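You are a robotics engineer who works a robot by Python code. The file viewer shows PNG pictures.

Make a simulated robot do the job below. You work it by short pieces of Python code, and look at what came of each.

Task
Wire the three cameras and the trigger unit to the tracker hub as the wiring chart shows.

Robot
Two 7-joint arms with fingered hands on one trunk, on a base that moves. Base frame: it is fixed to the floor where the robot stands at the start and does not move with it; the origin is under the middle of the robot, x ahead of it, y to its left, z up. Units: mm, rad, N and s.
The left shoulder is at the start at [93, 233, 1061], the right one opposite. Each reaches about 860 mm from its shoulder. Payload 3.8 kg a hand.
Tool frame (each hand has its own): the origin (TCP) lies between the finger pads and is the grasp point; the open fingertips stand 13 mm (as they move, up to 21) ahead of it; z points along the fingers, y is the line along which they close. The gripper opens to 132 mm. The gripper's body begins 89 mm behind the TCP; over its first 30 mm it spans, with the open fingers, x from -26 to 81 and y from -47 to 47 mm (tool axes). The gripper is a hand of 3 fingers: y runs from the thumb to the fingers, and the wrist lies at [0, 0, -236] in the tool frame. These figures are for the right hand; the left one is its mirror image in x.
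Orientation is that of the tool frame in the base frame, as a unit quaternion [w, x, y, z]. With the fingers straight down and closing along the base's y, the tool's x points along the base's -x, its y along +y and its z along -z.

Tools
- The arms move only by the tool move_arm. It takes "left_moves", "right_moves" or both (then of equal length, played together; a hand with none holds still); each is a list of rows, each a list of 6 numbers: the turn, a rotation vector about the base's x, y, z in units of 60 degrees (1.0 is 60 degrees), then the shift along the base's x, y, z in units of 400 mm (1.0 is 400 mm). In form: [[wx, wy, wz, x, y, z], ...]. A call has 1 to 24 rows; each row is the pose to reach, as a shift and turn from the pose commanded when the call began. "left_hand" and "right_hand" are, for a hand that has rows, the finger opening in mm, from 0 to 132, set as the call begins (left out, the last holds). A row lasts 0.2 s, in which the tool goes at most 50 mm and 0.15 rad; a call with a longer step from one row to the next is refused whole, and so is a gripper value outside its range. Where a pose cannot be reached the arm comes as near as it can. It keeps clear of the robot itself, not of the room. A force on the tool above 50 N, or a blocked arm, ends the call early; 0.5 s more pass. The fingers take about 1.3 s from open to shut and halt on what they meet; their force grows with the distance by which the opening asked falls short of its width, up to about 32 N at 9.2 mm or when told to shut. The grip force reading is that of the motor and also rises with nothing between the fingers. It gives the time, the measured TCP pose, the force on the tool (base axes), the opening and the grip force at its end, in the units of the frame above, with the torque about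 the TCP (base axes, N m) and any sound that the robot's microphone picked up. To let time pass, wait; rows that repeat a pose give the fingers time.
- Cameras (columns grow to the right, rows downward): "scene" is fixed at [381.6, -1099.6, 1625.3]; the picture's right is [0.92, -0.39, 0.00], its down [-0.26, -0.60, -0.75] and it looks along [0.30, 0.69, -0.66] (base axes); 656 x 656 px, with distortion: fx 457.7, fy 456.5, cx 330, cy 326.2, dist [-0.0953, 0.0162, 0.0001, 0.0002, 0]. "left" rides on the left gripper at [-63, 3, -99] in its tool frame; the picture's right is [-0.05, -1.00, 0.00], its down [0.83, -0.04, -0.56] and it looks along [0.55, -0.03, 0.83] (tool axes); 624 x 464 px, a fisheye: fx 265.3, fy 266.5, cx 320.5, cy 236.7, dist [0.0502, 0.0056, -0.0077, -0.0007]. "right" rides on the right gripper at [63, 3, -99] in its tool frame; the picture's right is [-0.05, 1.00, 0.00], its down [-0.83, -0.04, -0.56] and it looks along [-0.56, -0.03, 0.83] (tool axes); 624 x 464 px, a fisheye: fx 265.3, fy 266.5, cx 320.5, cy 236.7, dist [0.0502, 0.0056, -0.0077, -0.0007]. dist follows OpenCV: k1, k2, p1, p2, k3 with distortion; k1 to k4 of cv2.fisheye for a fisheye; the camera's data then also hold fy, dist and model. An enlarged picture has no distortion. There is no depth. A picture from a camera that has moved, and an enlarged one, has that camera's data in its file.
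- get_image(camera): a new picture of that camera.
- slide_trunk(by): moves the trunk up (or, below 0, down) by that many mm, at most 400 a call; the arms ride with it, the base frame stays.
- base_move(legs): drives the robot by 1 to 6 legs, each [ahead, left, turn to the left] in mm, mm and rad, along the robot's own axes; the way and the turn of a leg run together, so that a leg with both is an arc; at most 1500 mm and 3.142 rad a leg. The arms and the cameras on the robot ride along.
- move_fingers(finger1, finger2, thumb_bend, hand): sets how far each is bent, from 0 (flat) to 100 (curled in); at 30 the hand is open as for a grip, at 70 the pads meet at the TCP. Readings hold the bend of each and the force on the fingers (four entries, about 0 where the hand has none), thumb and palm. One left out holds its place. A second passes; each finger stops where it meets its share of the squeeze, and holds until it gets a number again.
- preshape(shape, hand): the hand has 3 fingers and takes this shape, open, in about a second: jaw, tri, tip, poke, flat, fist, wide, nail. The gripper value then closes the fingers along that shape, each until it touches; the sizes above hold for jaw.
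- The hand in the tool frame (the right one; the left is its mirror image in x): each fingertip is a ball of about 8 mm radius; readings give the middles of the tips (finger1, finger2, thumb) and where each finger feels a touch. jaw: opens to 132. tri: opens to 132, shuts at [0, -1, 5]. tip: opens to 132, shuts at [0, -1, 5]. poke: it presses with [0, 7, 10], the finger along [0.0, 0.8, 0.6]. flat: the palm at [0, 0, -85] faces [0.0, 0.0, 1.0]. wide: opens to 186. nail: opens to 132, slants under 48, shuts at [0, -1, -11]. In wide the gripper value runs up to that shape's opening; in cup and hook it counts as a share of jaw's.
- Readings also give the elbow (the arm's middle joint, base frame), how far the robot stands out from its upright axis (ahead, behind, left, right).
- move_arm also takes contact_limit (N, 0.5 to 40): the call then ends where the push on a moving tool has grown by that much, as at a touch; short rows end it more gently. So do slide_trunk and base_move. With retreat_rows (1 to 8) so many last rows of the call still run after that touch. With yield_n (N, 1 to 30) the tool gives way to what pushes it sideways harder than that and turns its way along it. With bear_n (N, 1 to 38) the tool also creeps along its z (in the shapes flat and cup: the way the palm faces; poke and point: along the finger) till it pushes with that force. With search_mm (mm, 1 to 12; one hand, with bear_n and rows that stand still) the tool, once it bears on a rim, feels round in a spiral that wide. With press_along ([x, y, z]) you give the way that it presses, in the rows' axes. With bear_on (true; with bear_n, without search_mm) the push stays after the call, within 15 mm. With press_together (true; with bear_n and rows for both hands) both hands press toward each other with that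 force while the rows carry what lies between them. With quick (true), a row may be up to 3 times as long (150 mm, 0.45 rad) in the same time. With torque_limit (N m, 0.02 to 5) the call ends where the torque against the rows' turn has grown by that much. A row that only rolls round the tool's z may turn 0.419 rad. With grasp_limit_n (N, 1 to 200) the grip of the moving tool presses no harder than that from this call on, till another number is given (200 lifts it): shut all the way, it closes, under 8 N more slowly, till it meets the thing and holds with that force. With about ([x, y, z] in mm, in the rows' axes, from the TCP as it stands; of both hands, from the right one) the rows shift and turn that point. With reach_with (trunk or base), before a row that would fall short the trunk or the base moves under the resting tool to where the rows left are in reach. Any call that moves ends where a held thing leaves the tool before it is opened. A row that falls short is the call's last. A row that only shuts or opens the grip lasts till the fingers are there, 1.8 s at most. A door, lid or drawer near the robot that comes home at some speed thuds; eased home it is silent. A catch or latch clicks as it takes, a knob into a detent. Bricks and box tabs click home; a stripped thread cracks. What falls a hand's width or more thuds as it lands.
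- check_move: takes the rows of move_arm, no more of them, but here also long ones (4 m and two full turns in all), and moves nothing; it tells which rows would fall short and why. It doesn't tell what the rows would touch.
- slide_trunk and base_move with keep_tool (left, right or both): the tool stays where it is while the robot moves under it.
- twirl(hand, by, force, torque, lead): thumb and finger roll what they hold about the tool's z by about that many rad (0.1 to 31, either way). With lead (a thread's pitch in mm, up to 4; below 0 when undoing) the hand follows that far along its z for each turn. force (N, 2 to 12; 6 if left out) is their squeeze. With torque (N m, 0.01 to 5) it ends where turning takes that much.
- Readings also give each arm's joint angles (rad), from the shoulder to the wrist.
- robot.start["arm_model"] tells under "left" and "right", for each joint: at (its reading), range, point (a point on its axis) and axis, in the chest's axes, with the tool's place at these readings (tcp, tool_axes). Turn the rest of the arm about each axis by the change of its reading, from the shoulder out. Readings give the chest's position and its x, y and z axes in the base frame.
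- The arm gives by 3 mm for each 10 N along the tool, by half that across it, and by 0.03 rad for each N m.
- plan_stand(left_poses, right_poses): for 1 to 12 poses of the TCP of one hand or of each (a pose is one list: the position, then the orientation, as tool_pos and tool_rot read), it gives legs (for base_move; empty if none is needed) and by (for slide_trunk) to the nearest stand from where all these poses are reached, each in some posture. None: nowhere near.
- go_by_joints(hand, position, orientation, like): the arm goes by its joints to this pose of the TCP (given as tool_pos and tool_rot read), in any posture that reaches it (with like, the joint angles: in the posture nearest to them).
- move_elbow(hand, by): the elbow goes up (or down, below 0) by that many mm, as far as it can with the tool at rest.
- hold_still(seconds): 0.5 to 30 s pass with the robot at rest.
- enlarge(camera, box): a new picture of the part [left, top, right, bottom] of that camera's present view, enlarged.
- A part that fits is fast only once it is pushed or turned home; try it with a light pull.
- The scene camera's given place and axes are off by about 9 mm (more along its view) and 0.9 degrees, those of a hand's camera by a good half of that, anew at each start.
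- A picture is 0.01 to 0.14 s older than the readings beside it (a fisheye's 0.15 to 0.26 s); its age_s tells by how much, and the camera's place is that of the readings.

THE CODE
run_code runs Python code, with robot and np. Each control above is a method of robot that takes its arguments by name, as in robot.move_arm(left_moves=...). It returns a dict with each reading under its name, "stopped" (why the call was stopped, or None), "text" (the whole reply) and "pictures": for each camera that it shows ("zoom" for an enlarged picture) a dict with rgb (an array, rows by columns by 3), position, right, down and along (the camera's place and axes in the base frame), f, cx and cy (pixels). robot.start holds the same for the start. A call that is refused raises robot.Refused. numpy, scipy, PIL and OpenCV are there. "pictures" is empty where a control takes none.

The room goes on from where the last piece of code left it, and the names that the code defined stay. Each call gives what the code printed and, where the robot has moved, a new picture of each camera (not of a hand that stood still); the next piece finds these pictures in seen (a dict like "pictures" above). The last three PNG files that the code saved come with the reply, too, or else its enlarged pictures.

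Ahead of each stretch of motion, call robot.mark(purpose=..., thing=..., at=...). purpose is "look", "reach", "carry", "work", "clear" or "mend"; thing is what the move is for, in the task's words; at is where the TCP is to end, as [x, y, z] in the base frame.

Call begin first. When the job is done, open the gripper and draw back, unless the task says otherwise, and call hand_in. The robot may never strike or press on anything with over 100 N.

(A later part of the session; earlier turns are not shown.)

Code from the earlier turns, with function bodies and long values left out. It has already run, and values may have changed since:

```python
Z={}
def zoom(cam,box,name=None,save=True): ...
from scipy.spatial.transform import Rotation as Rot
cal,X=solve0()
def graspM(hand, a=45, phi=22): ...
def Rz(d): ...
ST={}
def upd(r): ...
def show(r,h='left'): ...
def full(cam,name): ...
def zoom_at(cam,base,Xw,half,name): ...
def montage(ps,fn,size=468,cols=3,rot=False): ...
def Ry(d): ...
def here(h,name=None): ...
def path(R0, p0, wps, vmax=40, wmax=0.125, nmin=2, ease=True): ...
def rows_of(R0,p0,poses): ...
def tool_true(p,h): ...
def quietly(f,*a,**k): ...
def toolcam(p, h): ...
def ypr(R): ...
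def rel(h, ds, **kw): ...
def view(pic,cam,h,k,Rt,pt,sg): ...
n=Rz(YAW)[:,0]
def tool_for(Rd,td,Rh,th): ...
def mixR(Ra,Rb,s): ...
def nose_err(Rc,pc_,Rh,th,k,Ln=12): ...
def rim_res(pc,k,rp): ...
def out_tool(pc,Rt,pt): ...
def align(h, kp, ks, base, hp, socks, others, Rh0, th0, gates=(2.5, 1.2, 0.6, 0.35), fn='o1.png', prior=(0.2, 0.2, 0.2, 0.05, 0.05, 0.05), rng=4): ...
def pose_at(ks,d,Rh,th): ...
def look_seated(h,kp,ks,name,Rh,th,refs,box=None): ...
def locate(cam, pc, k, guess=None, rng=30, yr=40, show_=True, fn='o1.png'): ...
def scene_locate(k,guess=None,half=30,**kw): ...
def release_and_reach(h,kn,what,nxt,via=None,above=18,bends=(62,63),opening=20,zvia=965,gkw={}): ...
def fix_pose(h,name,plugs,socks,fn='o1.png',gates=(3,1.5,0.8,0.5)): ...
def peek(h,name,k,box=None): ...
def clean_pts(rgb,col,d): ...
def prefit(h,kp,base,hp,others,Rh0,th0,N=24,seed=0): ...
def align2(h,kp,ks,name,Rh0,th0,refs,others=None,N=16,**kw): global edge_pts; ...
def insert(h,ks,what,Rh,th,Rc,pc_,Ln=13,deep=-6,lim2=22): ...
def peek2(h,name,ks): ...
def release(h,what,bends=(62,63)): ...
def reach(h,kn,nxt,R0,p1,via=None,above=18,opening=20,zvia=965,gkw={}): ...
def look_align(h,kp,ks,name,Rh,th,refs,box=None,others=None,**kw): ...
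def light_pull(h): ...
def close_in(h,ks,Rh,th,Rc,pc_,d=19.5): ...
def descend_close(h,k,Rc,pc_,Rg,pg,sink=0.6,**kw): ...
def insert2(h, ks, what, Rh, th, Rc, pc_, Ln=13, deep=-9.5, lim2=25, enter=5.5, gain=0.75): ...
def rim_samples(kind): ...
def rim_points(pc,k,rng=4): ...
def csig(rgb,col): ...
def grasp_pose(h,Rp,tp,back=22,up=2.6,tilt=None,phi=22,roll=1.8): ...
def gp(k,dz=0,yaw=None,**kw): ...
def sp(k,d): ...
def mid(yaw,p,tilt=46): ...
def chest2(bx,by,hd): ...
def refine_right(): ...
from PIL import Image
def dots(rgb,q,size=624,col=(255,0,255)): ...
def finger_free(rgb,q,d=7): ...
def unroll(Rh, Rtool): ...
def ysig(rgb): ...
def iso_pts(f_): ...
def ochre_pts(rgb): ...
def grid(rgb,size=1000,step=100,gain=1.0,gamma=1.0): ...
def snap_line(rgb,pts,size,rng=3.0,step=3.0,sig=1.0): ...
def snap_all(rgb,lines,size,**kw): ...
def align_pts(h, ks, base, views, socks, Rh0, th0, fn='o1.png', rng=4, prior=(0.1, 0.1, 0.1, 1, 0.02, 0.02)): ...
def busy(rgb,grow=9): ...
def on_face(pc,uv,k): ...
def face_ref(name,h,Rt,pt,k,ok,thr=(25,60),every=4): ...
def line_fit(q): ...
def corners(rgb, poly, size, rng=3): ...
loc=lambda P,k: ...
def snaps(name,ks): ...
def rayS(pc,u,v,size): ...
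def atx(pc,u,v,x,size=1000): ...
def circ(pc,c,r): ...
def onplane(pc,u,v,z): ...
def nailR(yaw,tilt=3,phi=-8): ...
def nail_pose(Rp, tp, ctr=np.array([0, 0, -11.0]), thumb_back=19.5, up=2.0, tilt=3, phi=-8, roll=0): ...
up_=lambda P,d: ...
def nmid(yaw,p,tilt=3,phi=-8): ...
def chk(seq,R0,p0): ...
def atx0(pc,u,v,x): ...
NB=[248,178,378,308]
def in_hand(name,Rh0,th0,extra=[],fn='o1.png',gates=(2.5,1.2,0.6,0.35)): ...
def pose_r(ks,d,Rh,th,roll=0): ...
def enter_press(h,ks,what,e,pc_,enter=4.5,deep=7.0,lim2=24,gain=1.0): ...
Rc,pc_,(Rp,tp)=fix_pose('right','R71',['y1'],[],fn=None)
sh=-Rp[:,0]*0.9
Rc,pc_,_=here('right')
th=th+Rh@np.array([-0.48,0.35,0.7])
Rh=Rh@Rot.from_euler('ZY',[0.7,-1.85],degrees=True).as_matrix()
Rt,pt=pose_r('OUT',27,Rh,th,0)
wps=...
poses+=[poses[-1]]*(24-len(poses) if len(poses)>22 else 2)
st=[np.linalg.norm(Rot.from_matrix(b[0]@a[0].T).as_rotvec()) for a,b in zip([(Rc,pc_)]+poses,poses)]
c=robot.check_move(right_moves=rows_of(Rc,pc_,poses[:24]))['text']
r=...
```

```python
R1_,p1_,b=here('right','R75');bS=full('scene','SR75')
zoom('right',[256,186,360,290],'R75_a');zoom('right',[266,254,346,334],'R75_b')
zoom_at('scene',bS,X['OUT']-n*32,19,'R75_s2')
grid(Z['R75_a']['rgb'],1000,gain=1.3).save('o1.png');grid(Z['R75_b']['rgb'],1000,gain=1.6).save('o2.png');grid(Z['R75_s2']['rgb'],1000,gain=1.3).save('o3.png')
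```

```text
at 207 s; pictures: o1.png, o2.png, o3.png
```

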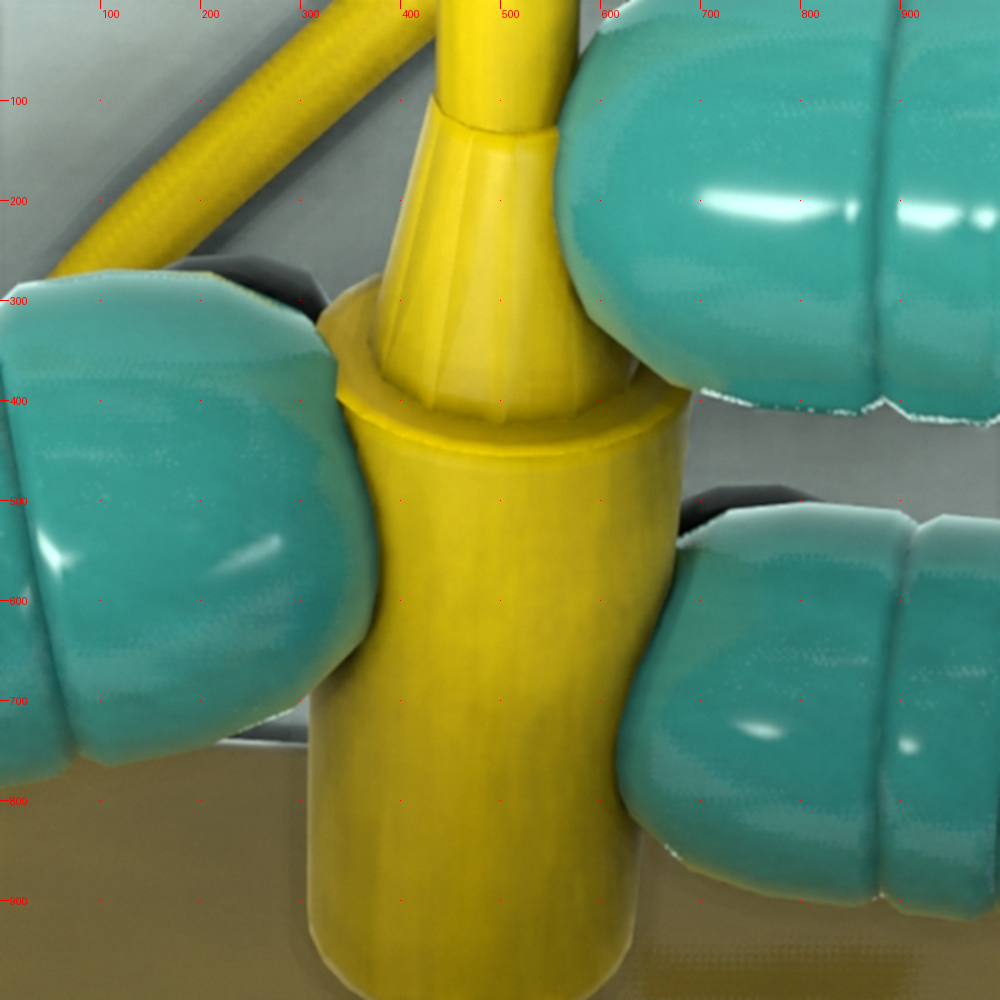

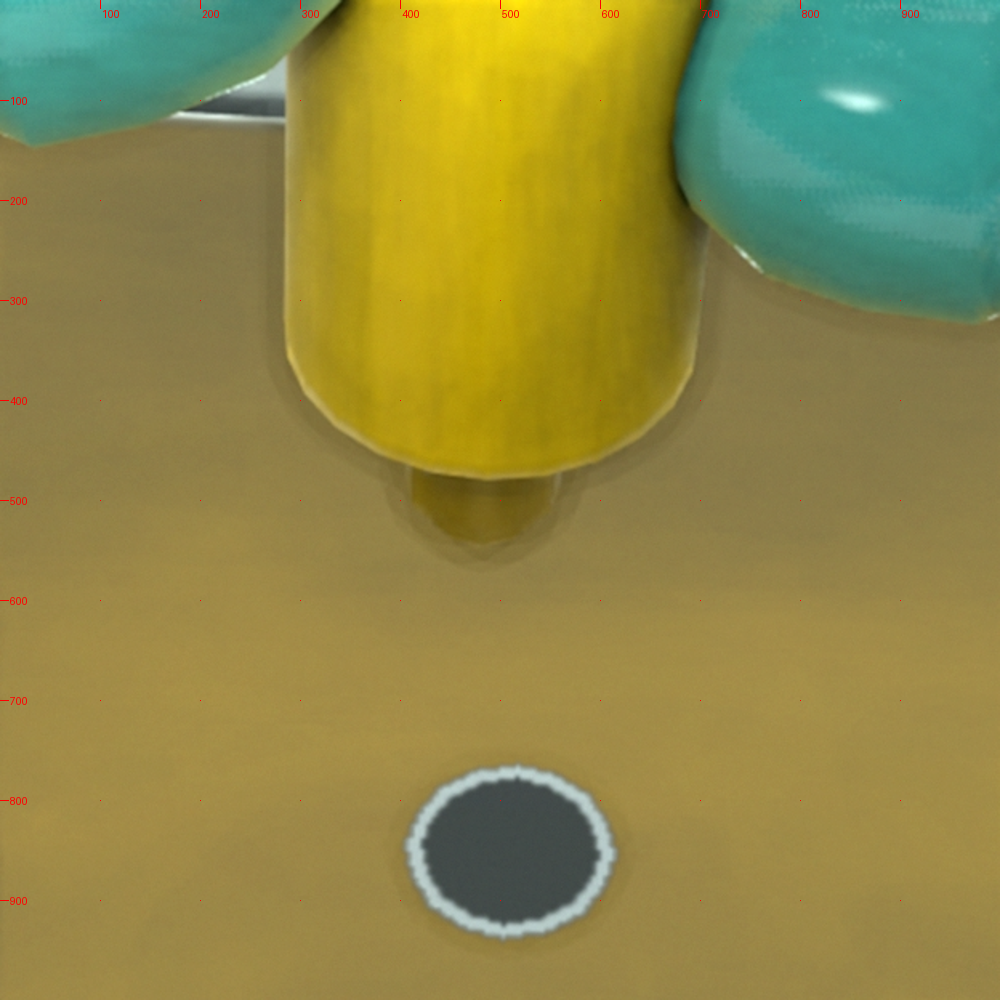

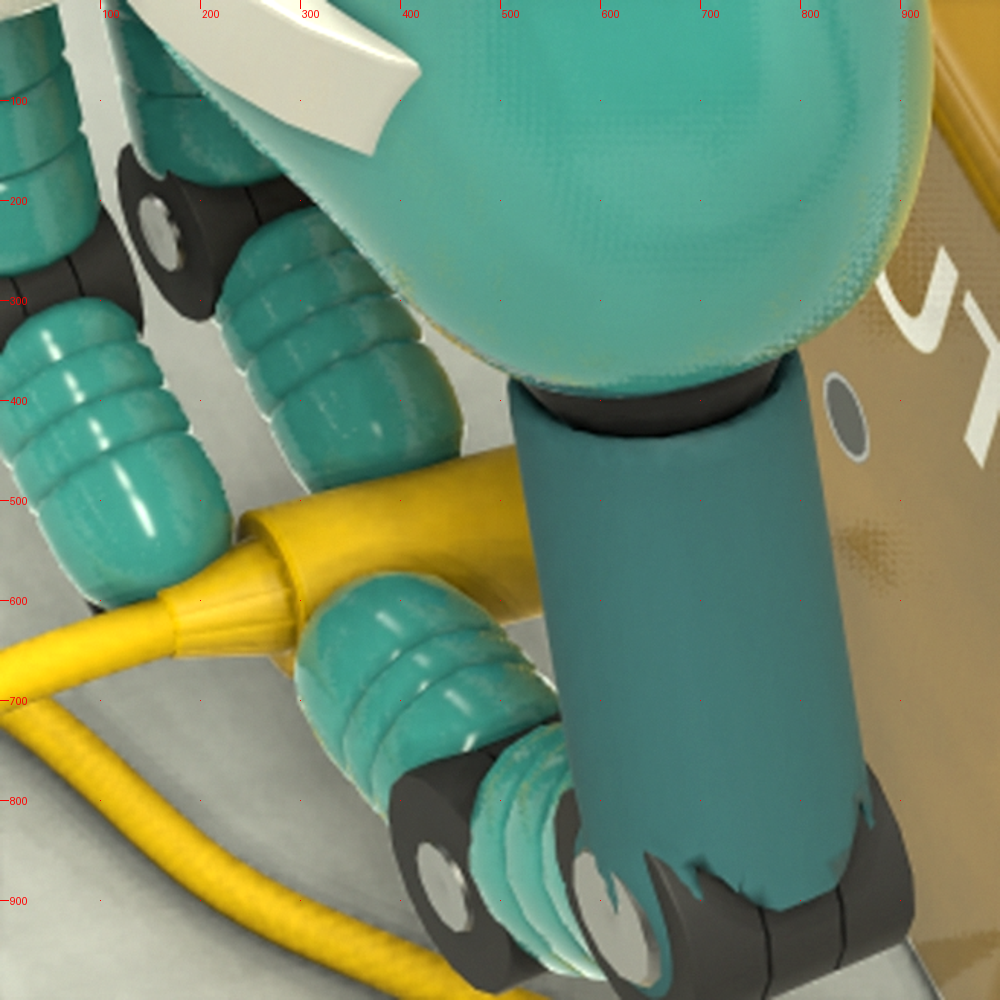

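```python
ha,hb,sf=Z['R75_a']['rgb'],Z['R75_b']['rgb'],Z['R75_s2']['rgb']
qa=dict(sil=snap_all(ha,[[(427,108),(404,190),(384,265)],[(375,277),(350,289),(326,309)],[(690,405),(682,495)],[(308,755),(308,915)]],1000,rng=3),
        rear=snap_all(ha,[[(345,407),(390,437),(440,452),(500,459),(560,455),(610,445),(660,424)]],1000,rng=2))
qb=dict(sil=snap_all(hb,[[(285,135),(285,340)],[(289,358),(304,392),(335,426),(380,455),(430,473),(490,481),(550,475),(600,461),(645,436),(676,405),(691,375)],[(707,240),(696,350)]],1000,rng=3))
qs=dict(sil=snap_all(sf,[[(255,510),(305,497)],[(470,456),(510,446)],[(180,656),(265,656)],[(505,624),(538,616)]],1000,rng=3,sig=1.2),
        rear=snap_all(sf,[[(256,517),(276,538),(292,572),(300,608)]],1000,rng=2,sig=1.0))
Rh1,th1,Rc,pc_=align_pts('right','OUT','R75',[('right','R75_a',qa),('right','R75_b',qb),('scene','R75_s2',qs)],[('right','R75_b','OUT'),('scene','R75_s2','OUT')],Rh,th,fn='o5.png')
print([(Rh1.T@(np.array(v)-th1)).round(1) for v in ST['right_fingertips']])
Image.open('o5.png').resize((1680,560)).save('o6.png')
```

```text
nose-socket, yaw, pitch [-17.14  -1.65  -1.09  -0.36   0.62] sd [0.2  0.1  0.19 0.16 0.31] | moved in hand [ 0.2  -0.01 -0.85] [ 0.22  0.5  -0.37] | pose err [ 0.68 -0.33  0.13] scene [0.08 0.09 0.06]
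  rms [('hsil', 96, 0.08), ('hrear', 58, 0.09), ('hsil', 166, 0.03), ('ssil', 45, 0.1), ('srear', 22, 0.09), ('hOUT', 48, 0.12), ('sOUT', 43, 0.11)]
[array([-36.4,   9.4,  -1.5]), array([-11.6,  13.6,  -1.7]), array([-21.8, -11.2,   1.9])]
at 207 s; pictures: o6.png
```

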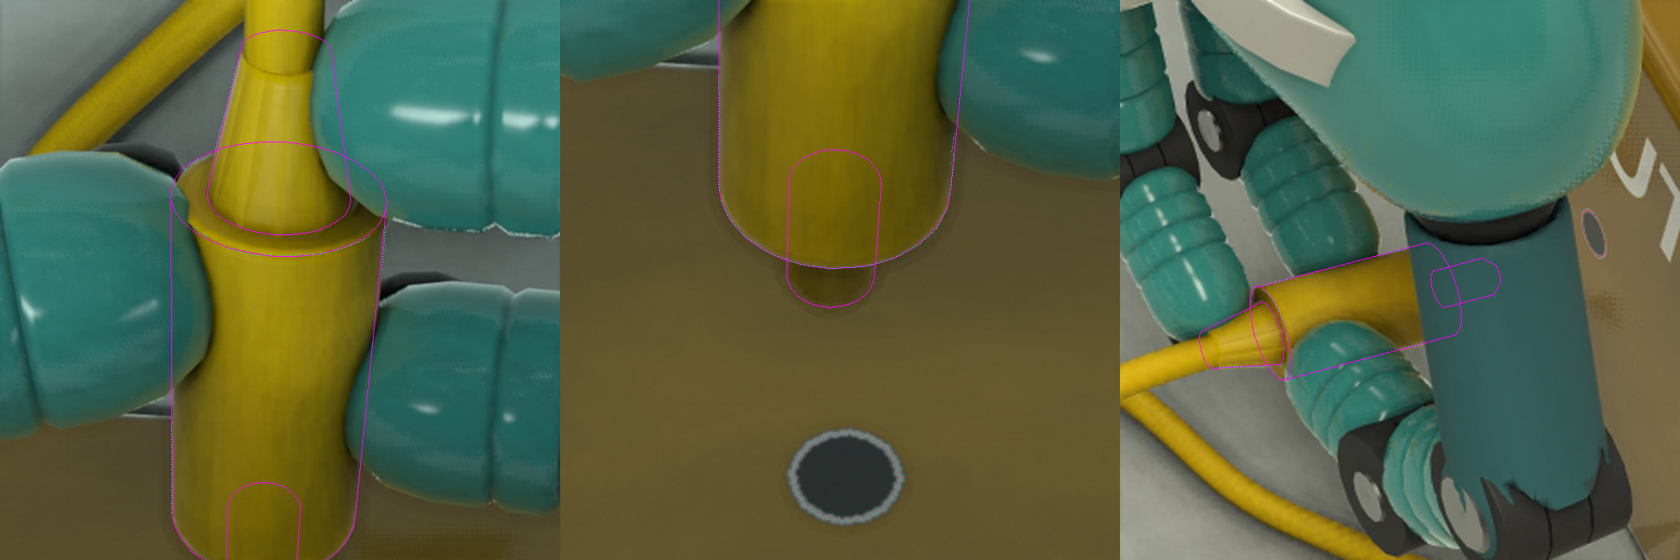

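```python
Rh,th=Rh1,th1
e=nose_err(Rc,pc_,Rh,th,'OUT',9.3);print(e)
ok=enter_press('right','OUT','yellow lead into OUT',e,pc_,enter=4.0)
print(ok)
R1_,p1_,b=here('right','R76');zoom('right',[248,190,378,320],'R76_f');bS=full('scene','SR76');zoom_at('scene',bS,X['OUT']-n*18,19,'R76_s')
montage([Z['R76_f'],Z['R76_s']],'o1.png',700)
```

```text
[-17.14  -1.65  -1.09]
enter None [-3.2, 1.6, -0.5] [7.6, 10.6, 0.0, 0.1, 18.3, 0.1] [745.5, -728.9, 896.5]
t 210.9 stopped None
  tool_pos [754.5, -727.9, 894.4];  tool_rot [0.007, 0.003, 1.0, -0.003];  ft_force [-15.3, 3.2, 0.0];  moment [-0.05, -0.18, 0.02];  grip_width 5.5;  finger_force 22.2;  bend [74.0, 73.0, 89.0];  finger forces [8.0, 10.9, 0.1, 0.0, 18.9, 0.0];  fingertips [[12.2, 9.9, -10.1], [-12.9, 11.3, -9.3], [-0.1, -12.3, -13.1]];  joint angles [2.199, 0.648, 1.824, 1.253, 1.393, 1.581, 0.435];  elbow [603.1, -468.7, 1118.5];
   ["right joints allow a turn about the tool's z of: [2.443, -3.84]", 'robot x, y, heading: [133.3, -268.4, 0.267]', 'chest position: [175.4, -261.4, 1050.5]', 'heard: snap']
True
at 211 s; pictures: scene, right, o1.png
```

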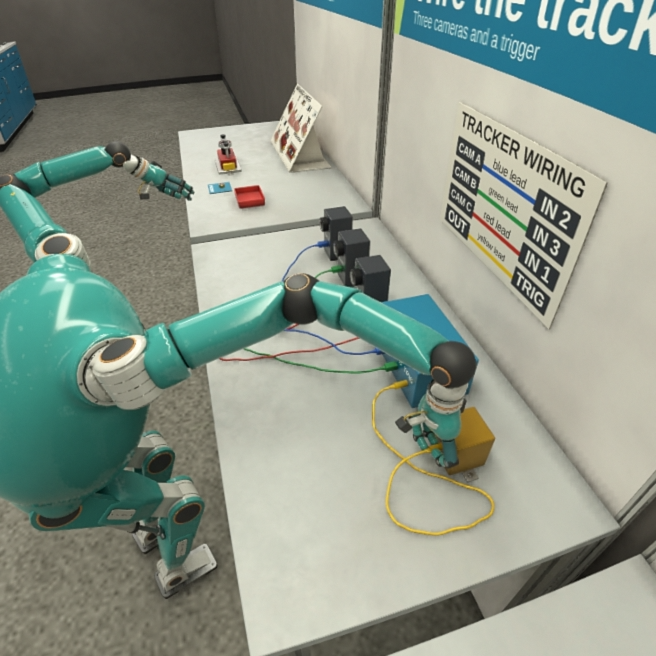

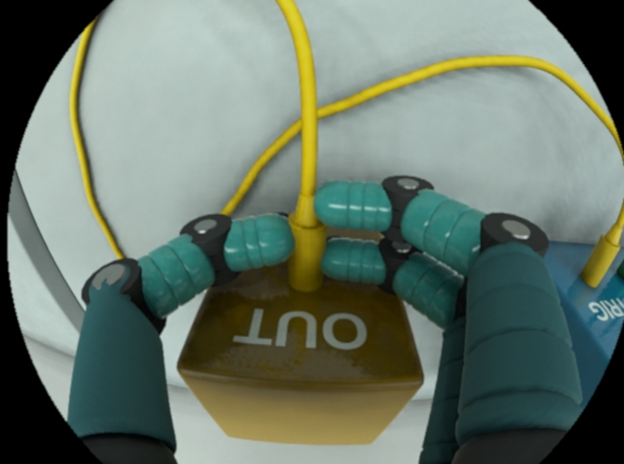

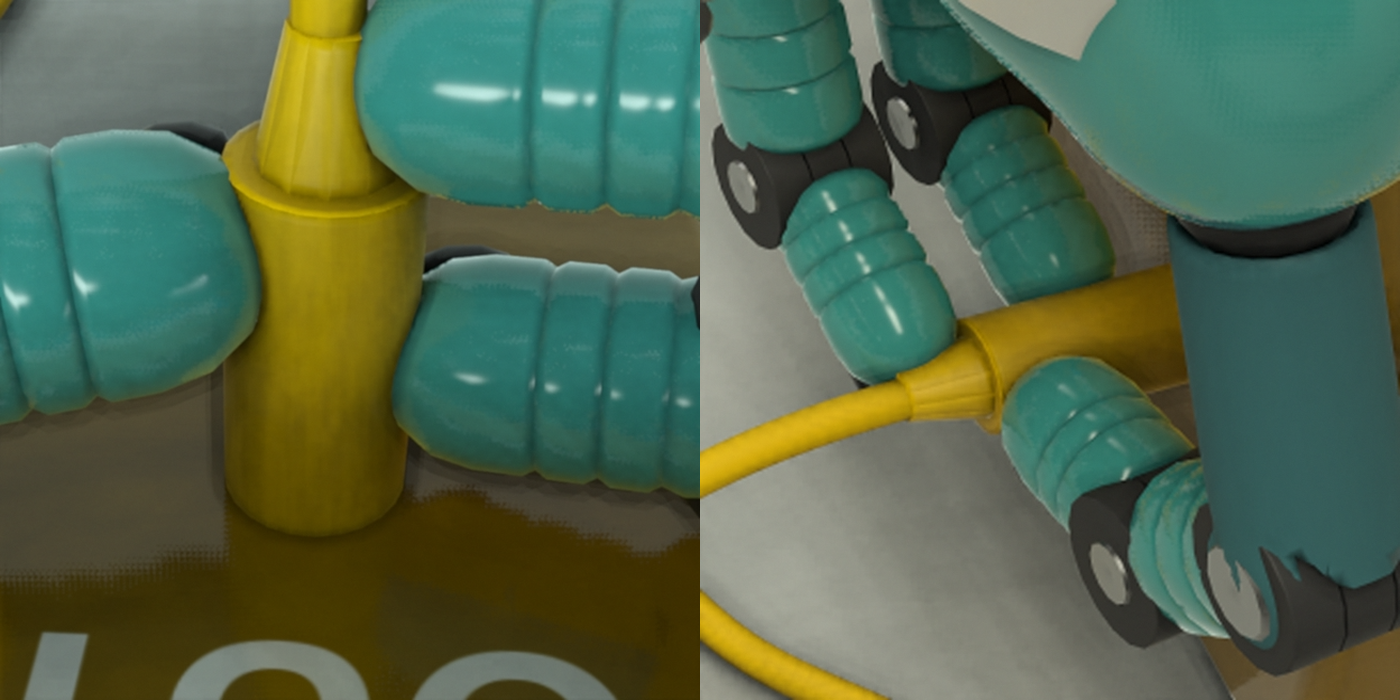

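```python
robot.mark(purpose='work',thing='yellow lead in OUT, light pull',at=[float(v) for v in ST['right_tool_pos']])
d=8.9;r=rel('right',[-n*d*0.5,-n*d,-n*d,-n*d]);F=float(np.dot(r['right_ft_force'],n));print('pull',F,r['right_ft_force'],r['stopped'],[l for l in r['text'].split('\n') if 'heard' in l])
R0,p0,b=here('right','R77');zoom('right',[248,190,378,320],'R77_f')
if F>1.8 and not r['stopped']:
    pe=np.array([530,-745,1000.])
    poses=[(R0,p0),(R0,p0+[0,0,10]-n*1)]+path(R0,p0+[0,0,10]-n*1,[(R0,p0+[0,0,45]-n*15),(R0,np.array([640,-732,985.])),(R0,pe)],vmax=35)
    poses+=[poses[-1]]
    c=robot.check_move(right_moves=rows_of(R0,p0,poses))['text'];print(len(poses),c)
    if 'every row is in reach' in c:
        robot.mark(purpose='clear',thing='yellow lead in OUT',at=[float(v) for v in pe])
        r=upd(robot.move_arm(right_moves=rows_of(R0,p0,poses),right_hand=36));show(r,'right')
bS=full('scene','SR78')
names=['A','B','C','IN1','IN2','IN3','TRIG','OUT']
montage([zoom_at('scene',bS,X[k]-n*12,18,'end_'+k) for k in names]+[Z['R77_f']],'o1.png',520)
```

```text
pull 3.4904285926121323 [3.3, -1.9, 1.1] None []
13 every row is in reach
right fingertips at the last pose, as now bent (base frame): [[513.0, -734.0, 1011.0], [537.0, -733.0, 1011.0], [525.0, -757.0, 1014.0]]
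t 215.3 stopped None
  tool_pos [525.5, -744.8, 999.6];  tool_rot [0.009, 0.004, 1.0, -0.003];  ft_force [-0.3, -0.5, 0.6];  moment [0.0, 0.01, 0.0];  grip_width 36.2;  finger_force 0.0;  bend [63.0, 63.0, 48.0];  finger forces [0.0, 0.2, 0.1, 0.0, 0.0, 0.0];  fingertips [[12.5, 26.7, -10.9], [-12.1, 25.9, -11.1], [0.6, -27.2, -12.3]];  joint angles [2.487, 0.625, 1.484, 1.944, 1.091, 1.602, -0.248];  elbow [569.1, -449.8, 1211.2];
   ["right joints allow a turn about the tool's z of: [3.316, -2.967]", 'robot x, y, heading: [133.4, -268.5, 0.267]', 'chest position: [177.3, -260.7, 1052.0]']
at 215 s; pictures: scene, right, o1.png
```

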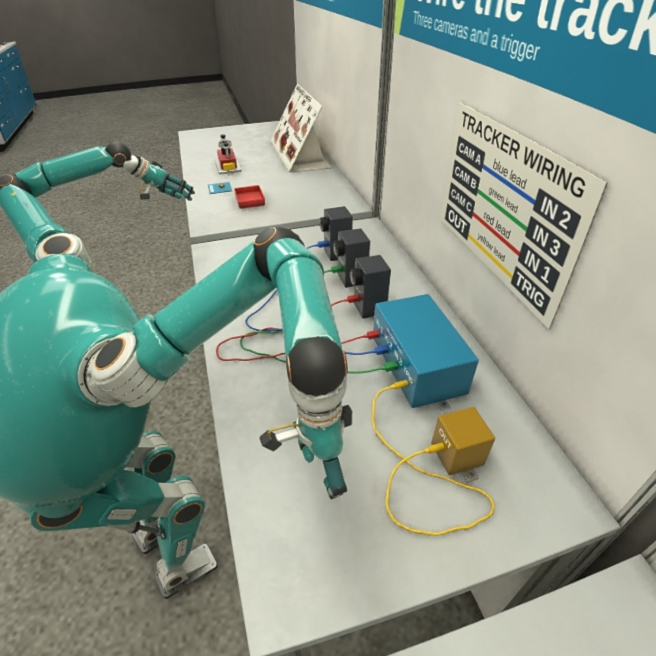

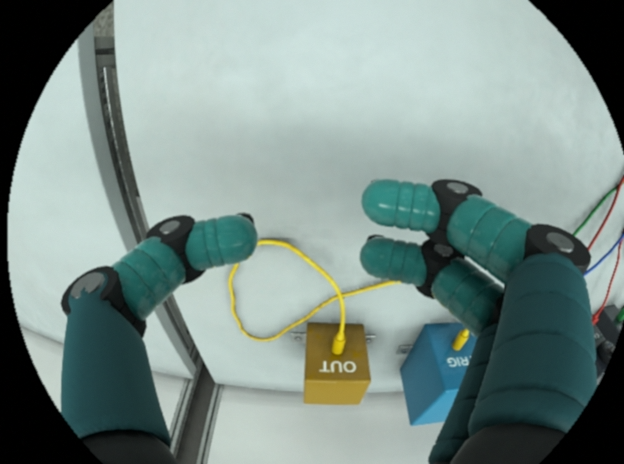

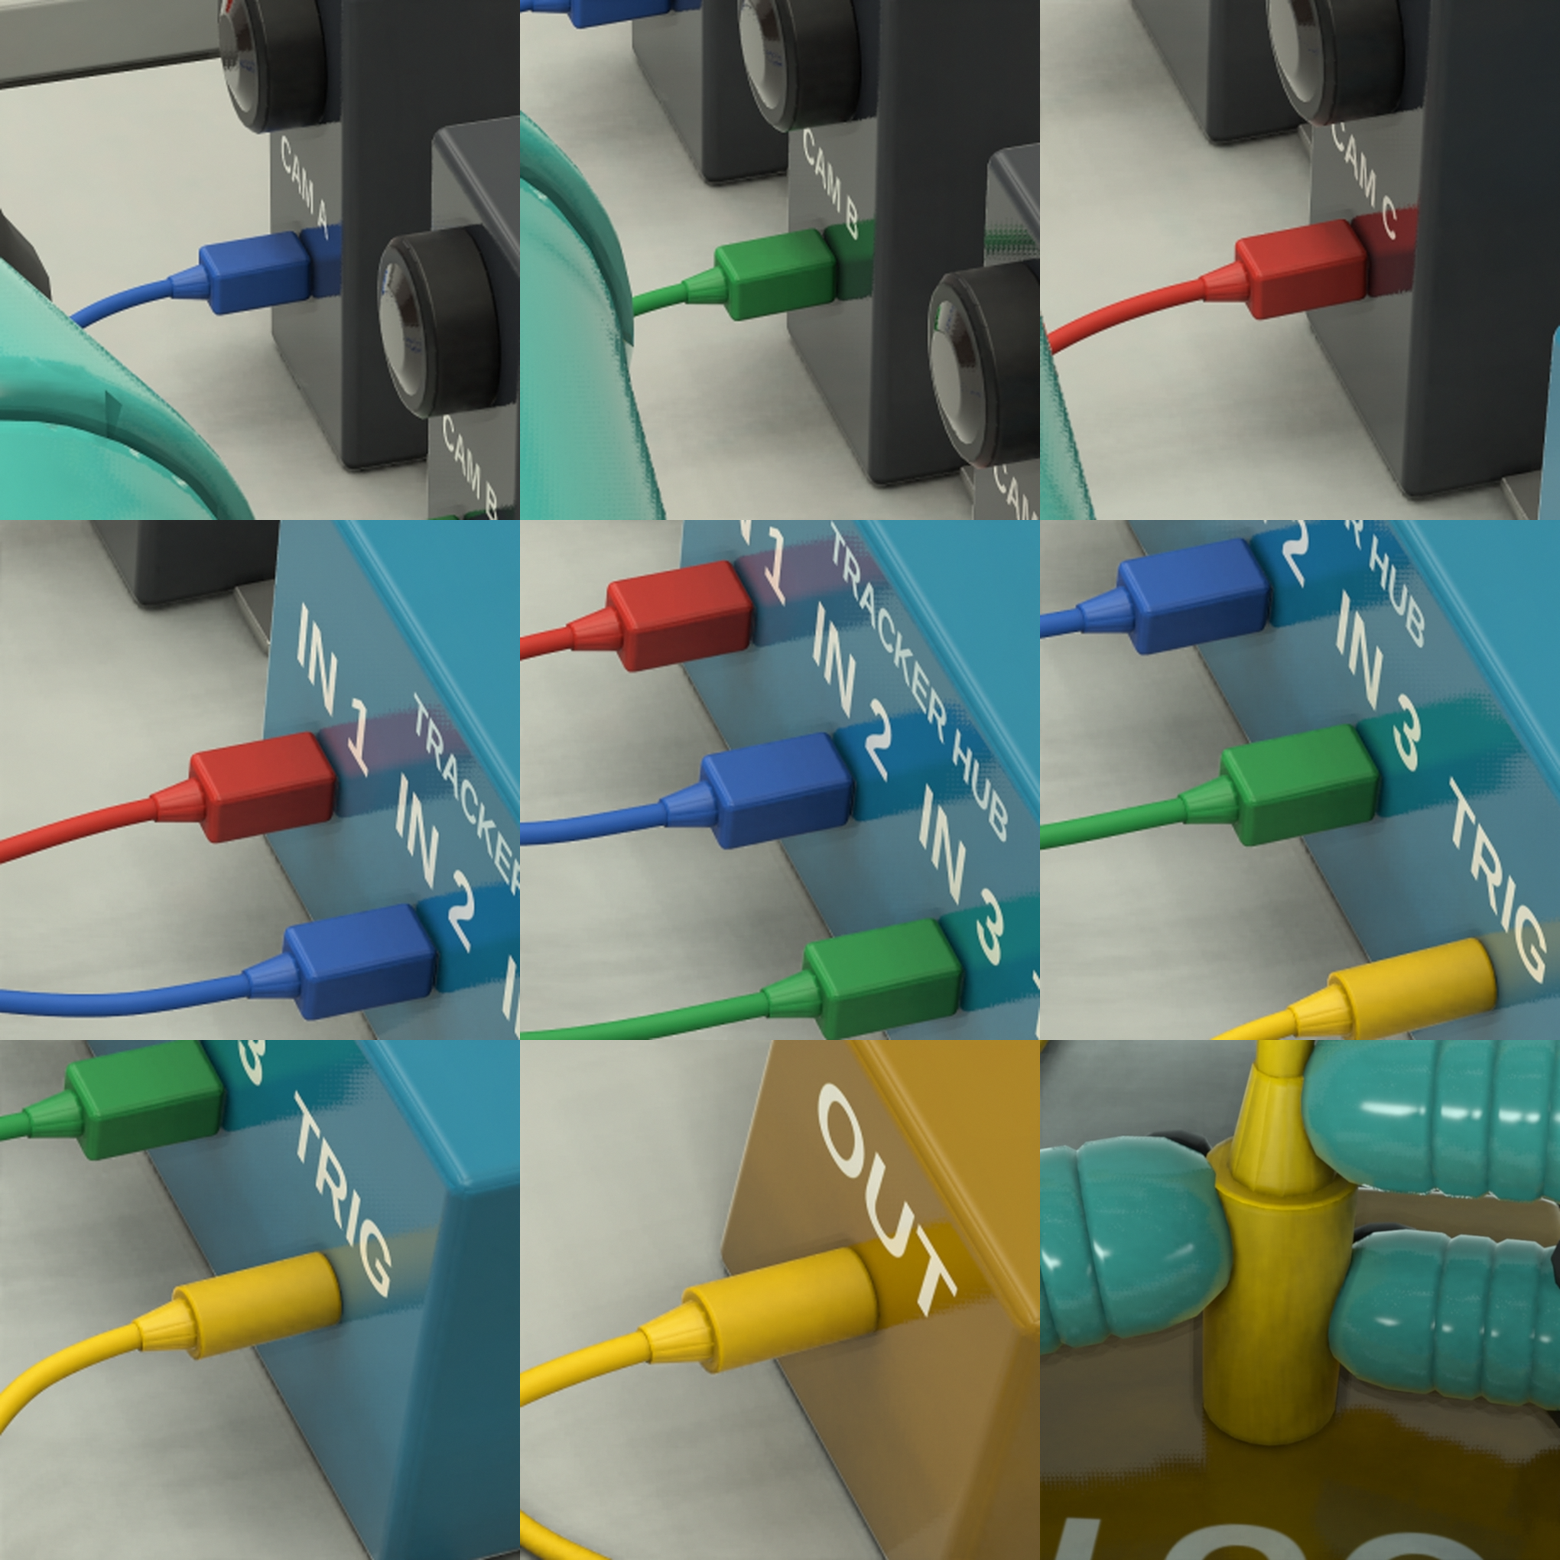

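```python
ch_=zoom('scene',[420,95,660-4,331],'end_chart')
s0=robot.start['pictures']['scene']['rgb'];s1=full('scene','Send')['rgb']
montage([ch_,Image.fromarray(s0),Image.fromarray(s1)],'o1.png',640)
```

```text
at 215 s; pictures: o1.png
```

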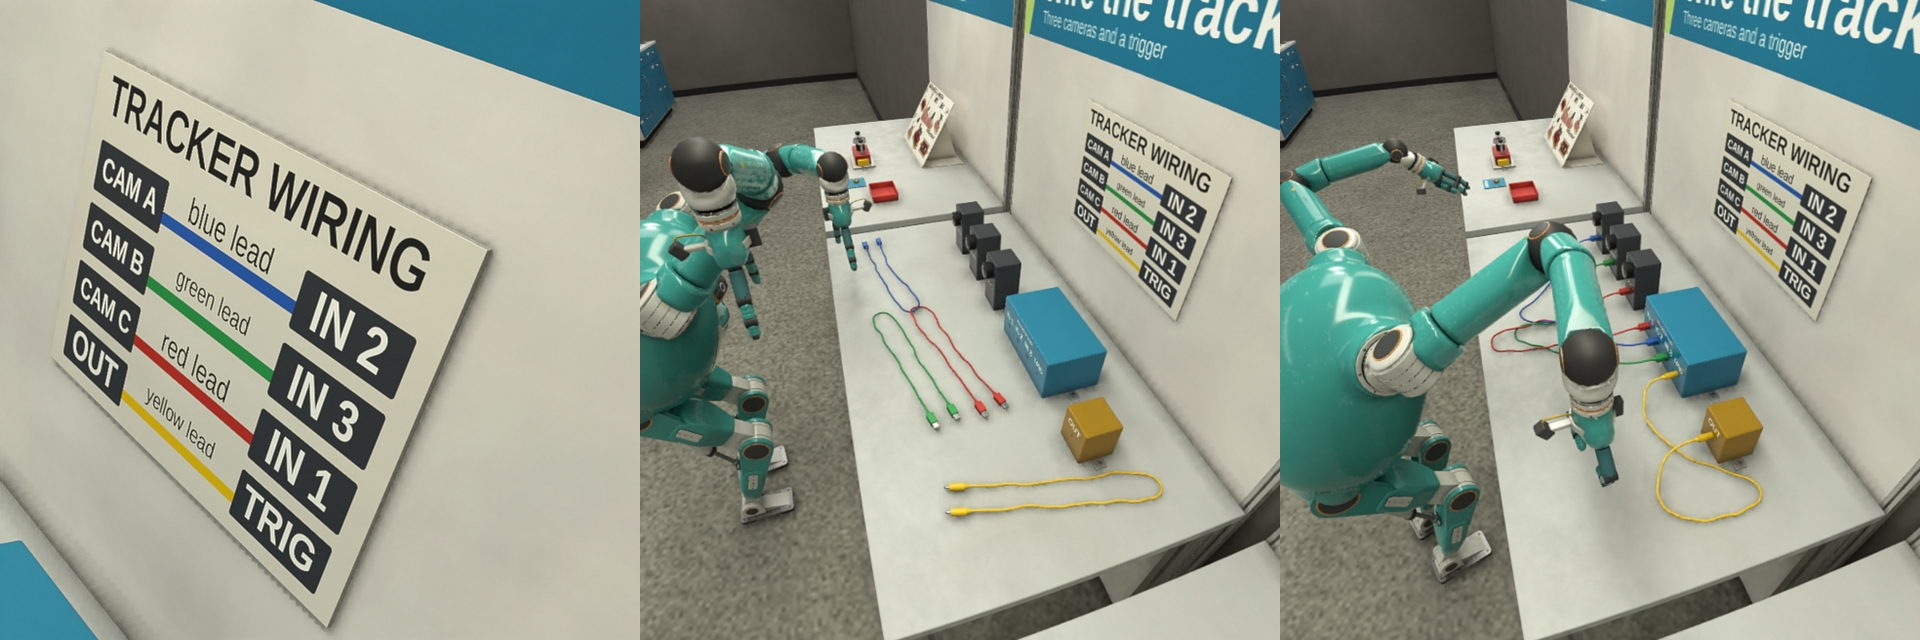

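Request:
hand_in()

```text
Handed in.
```

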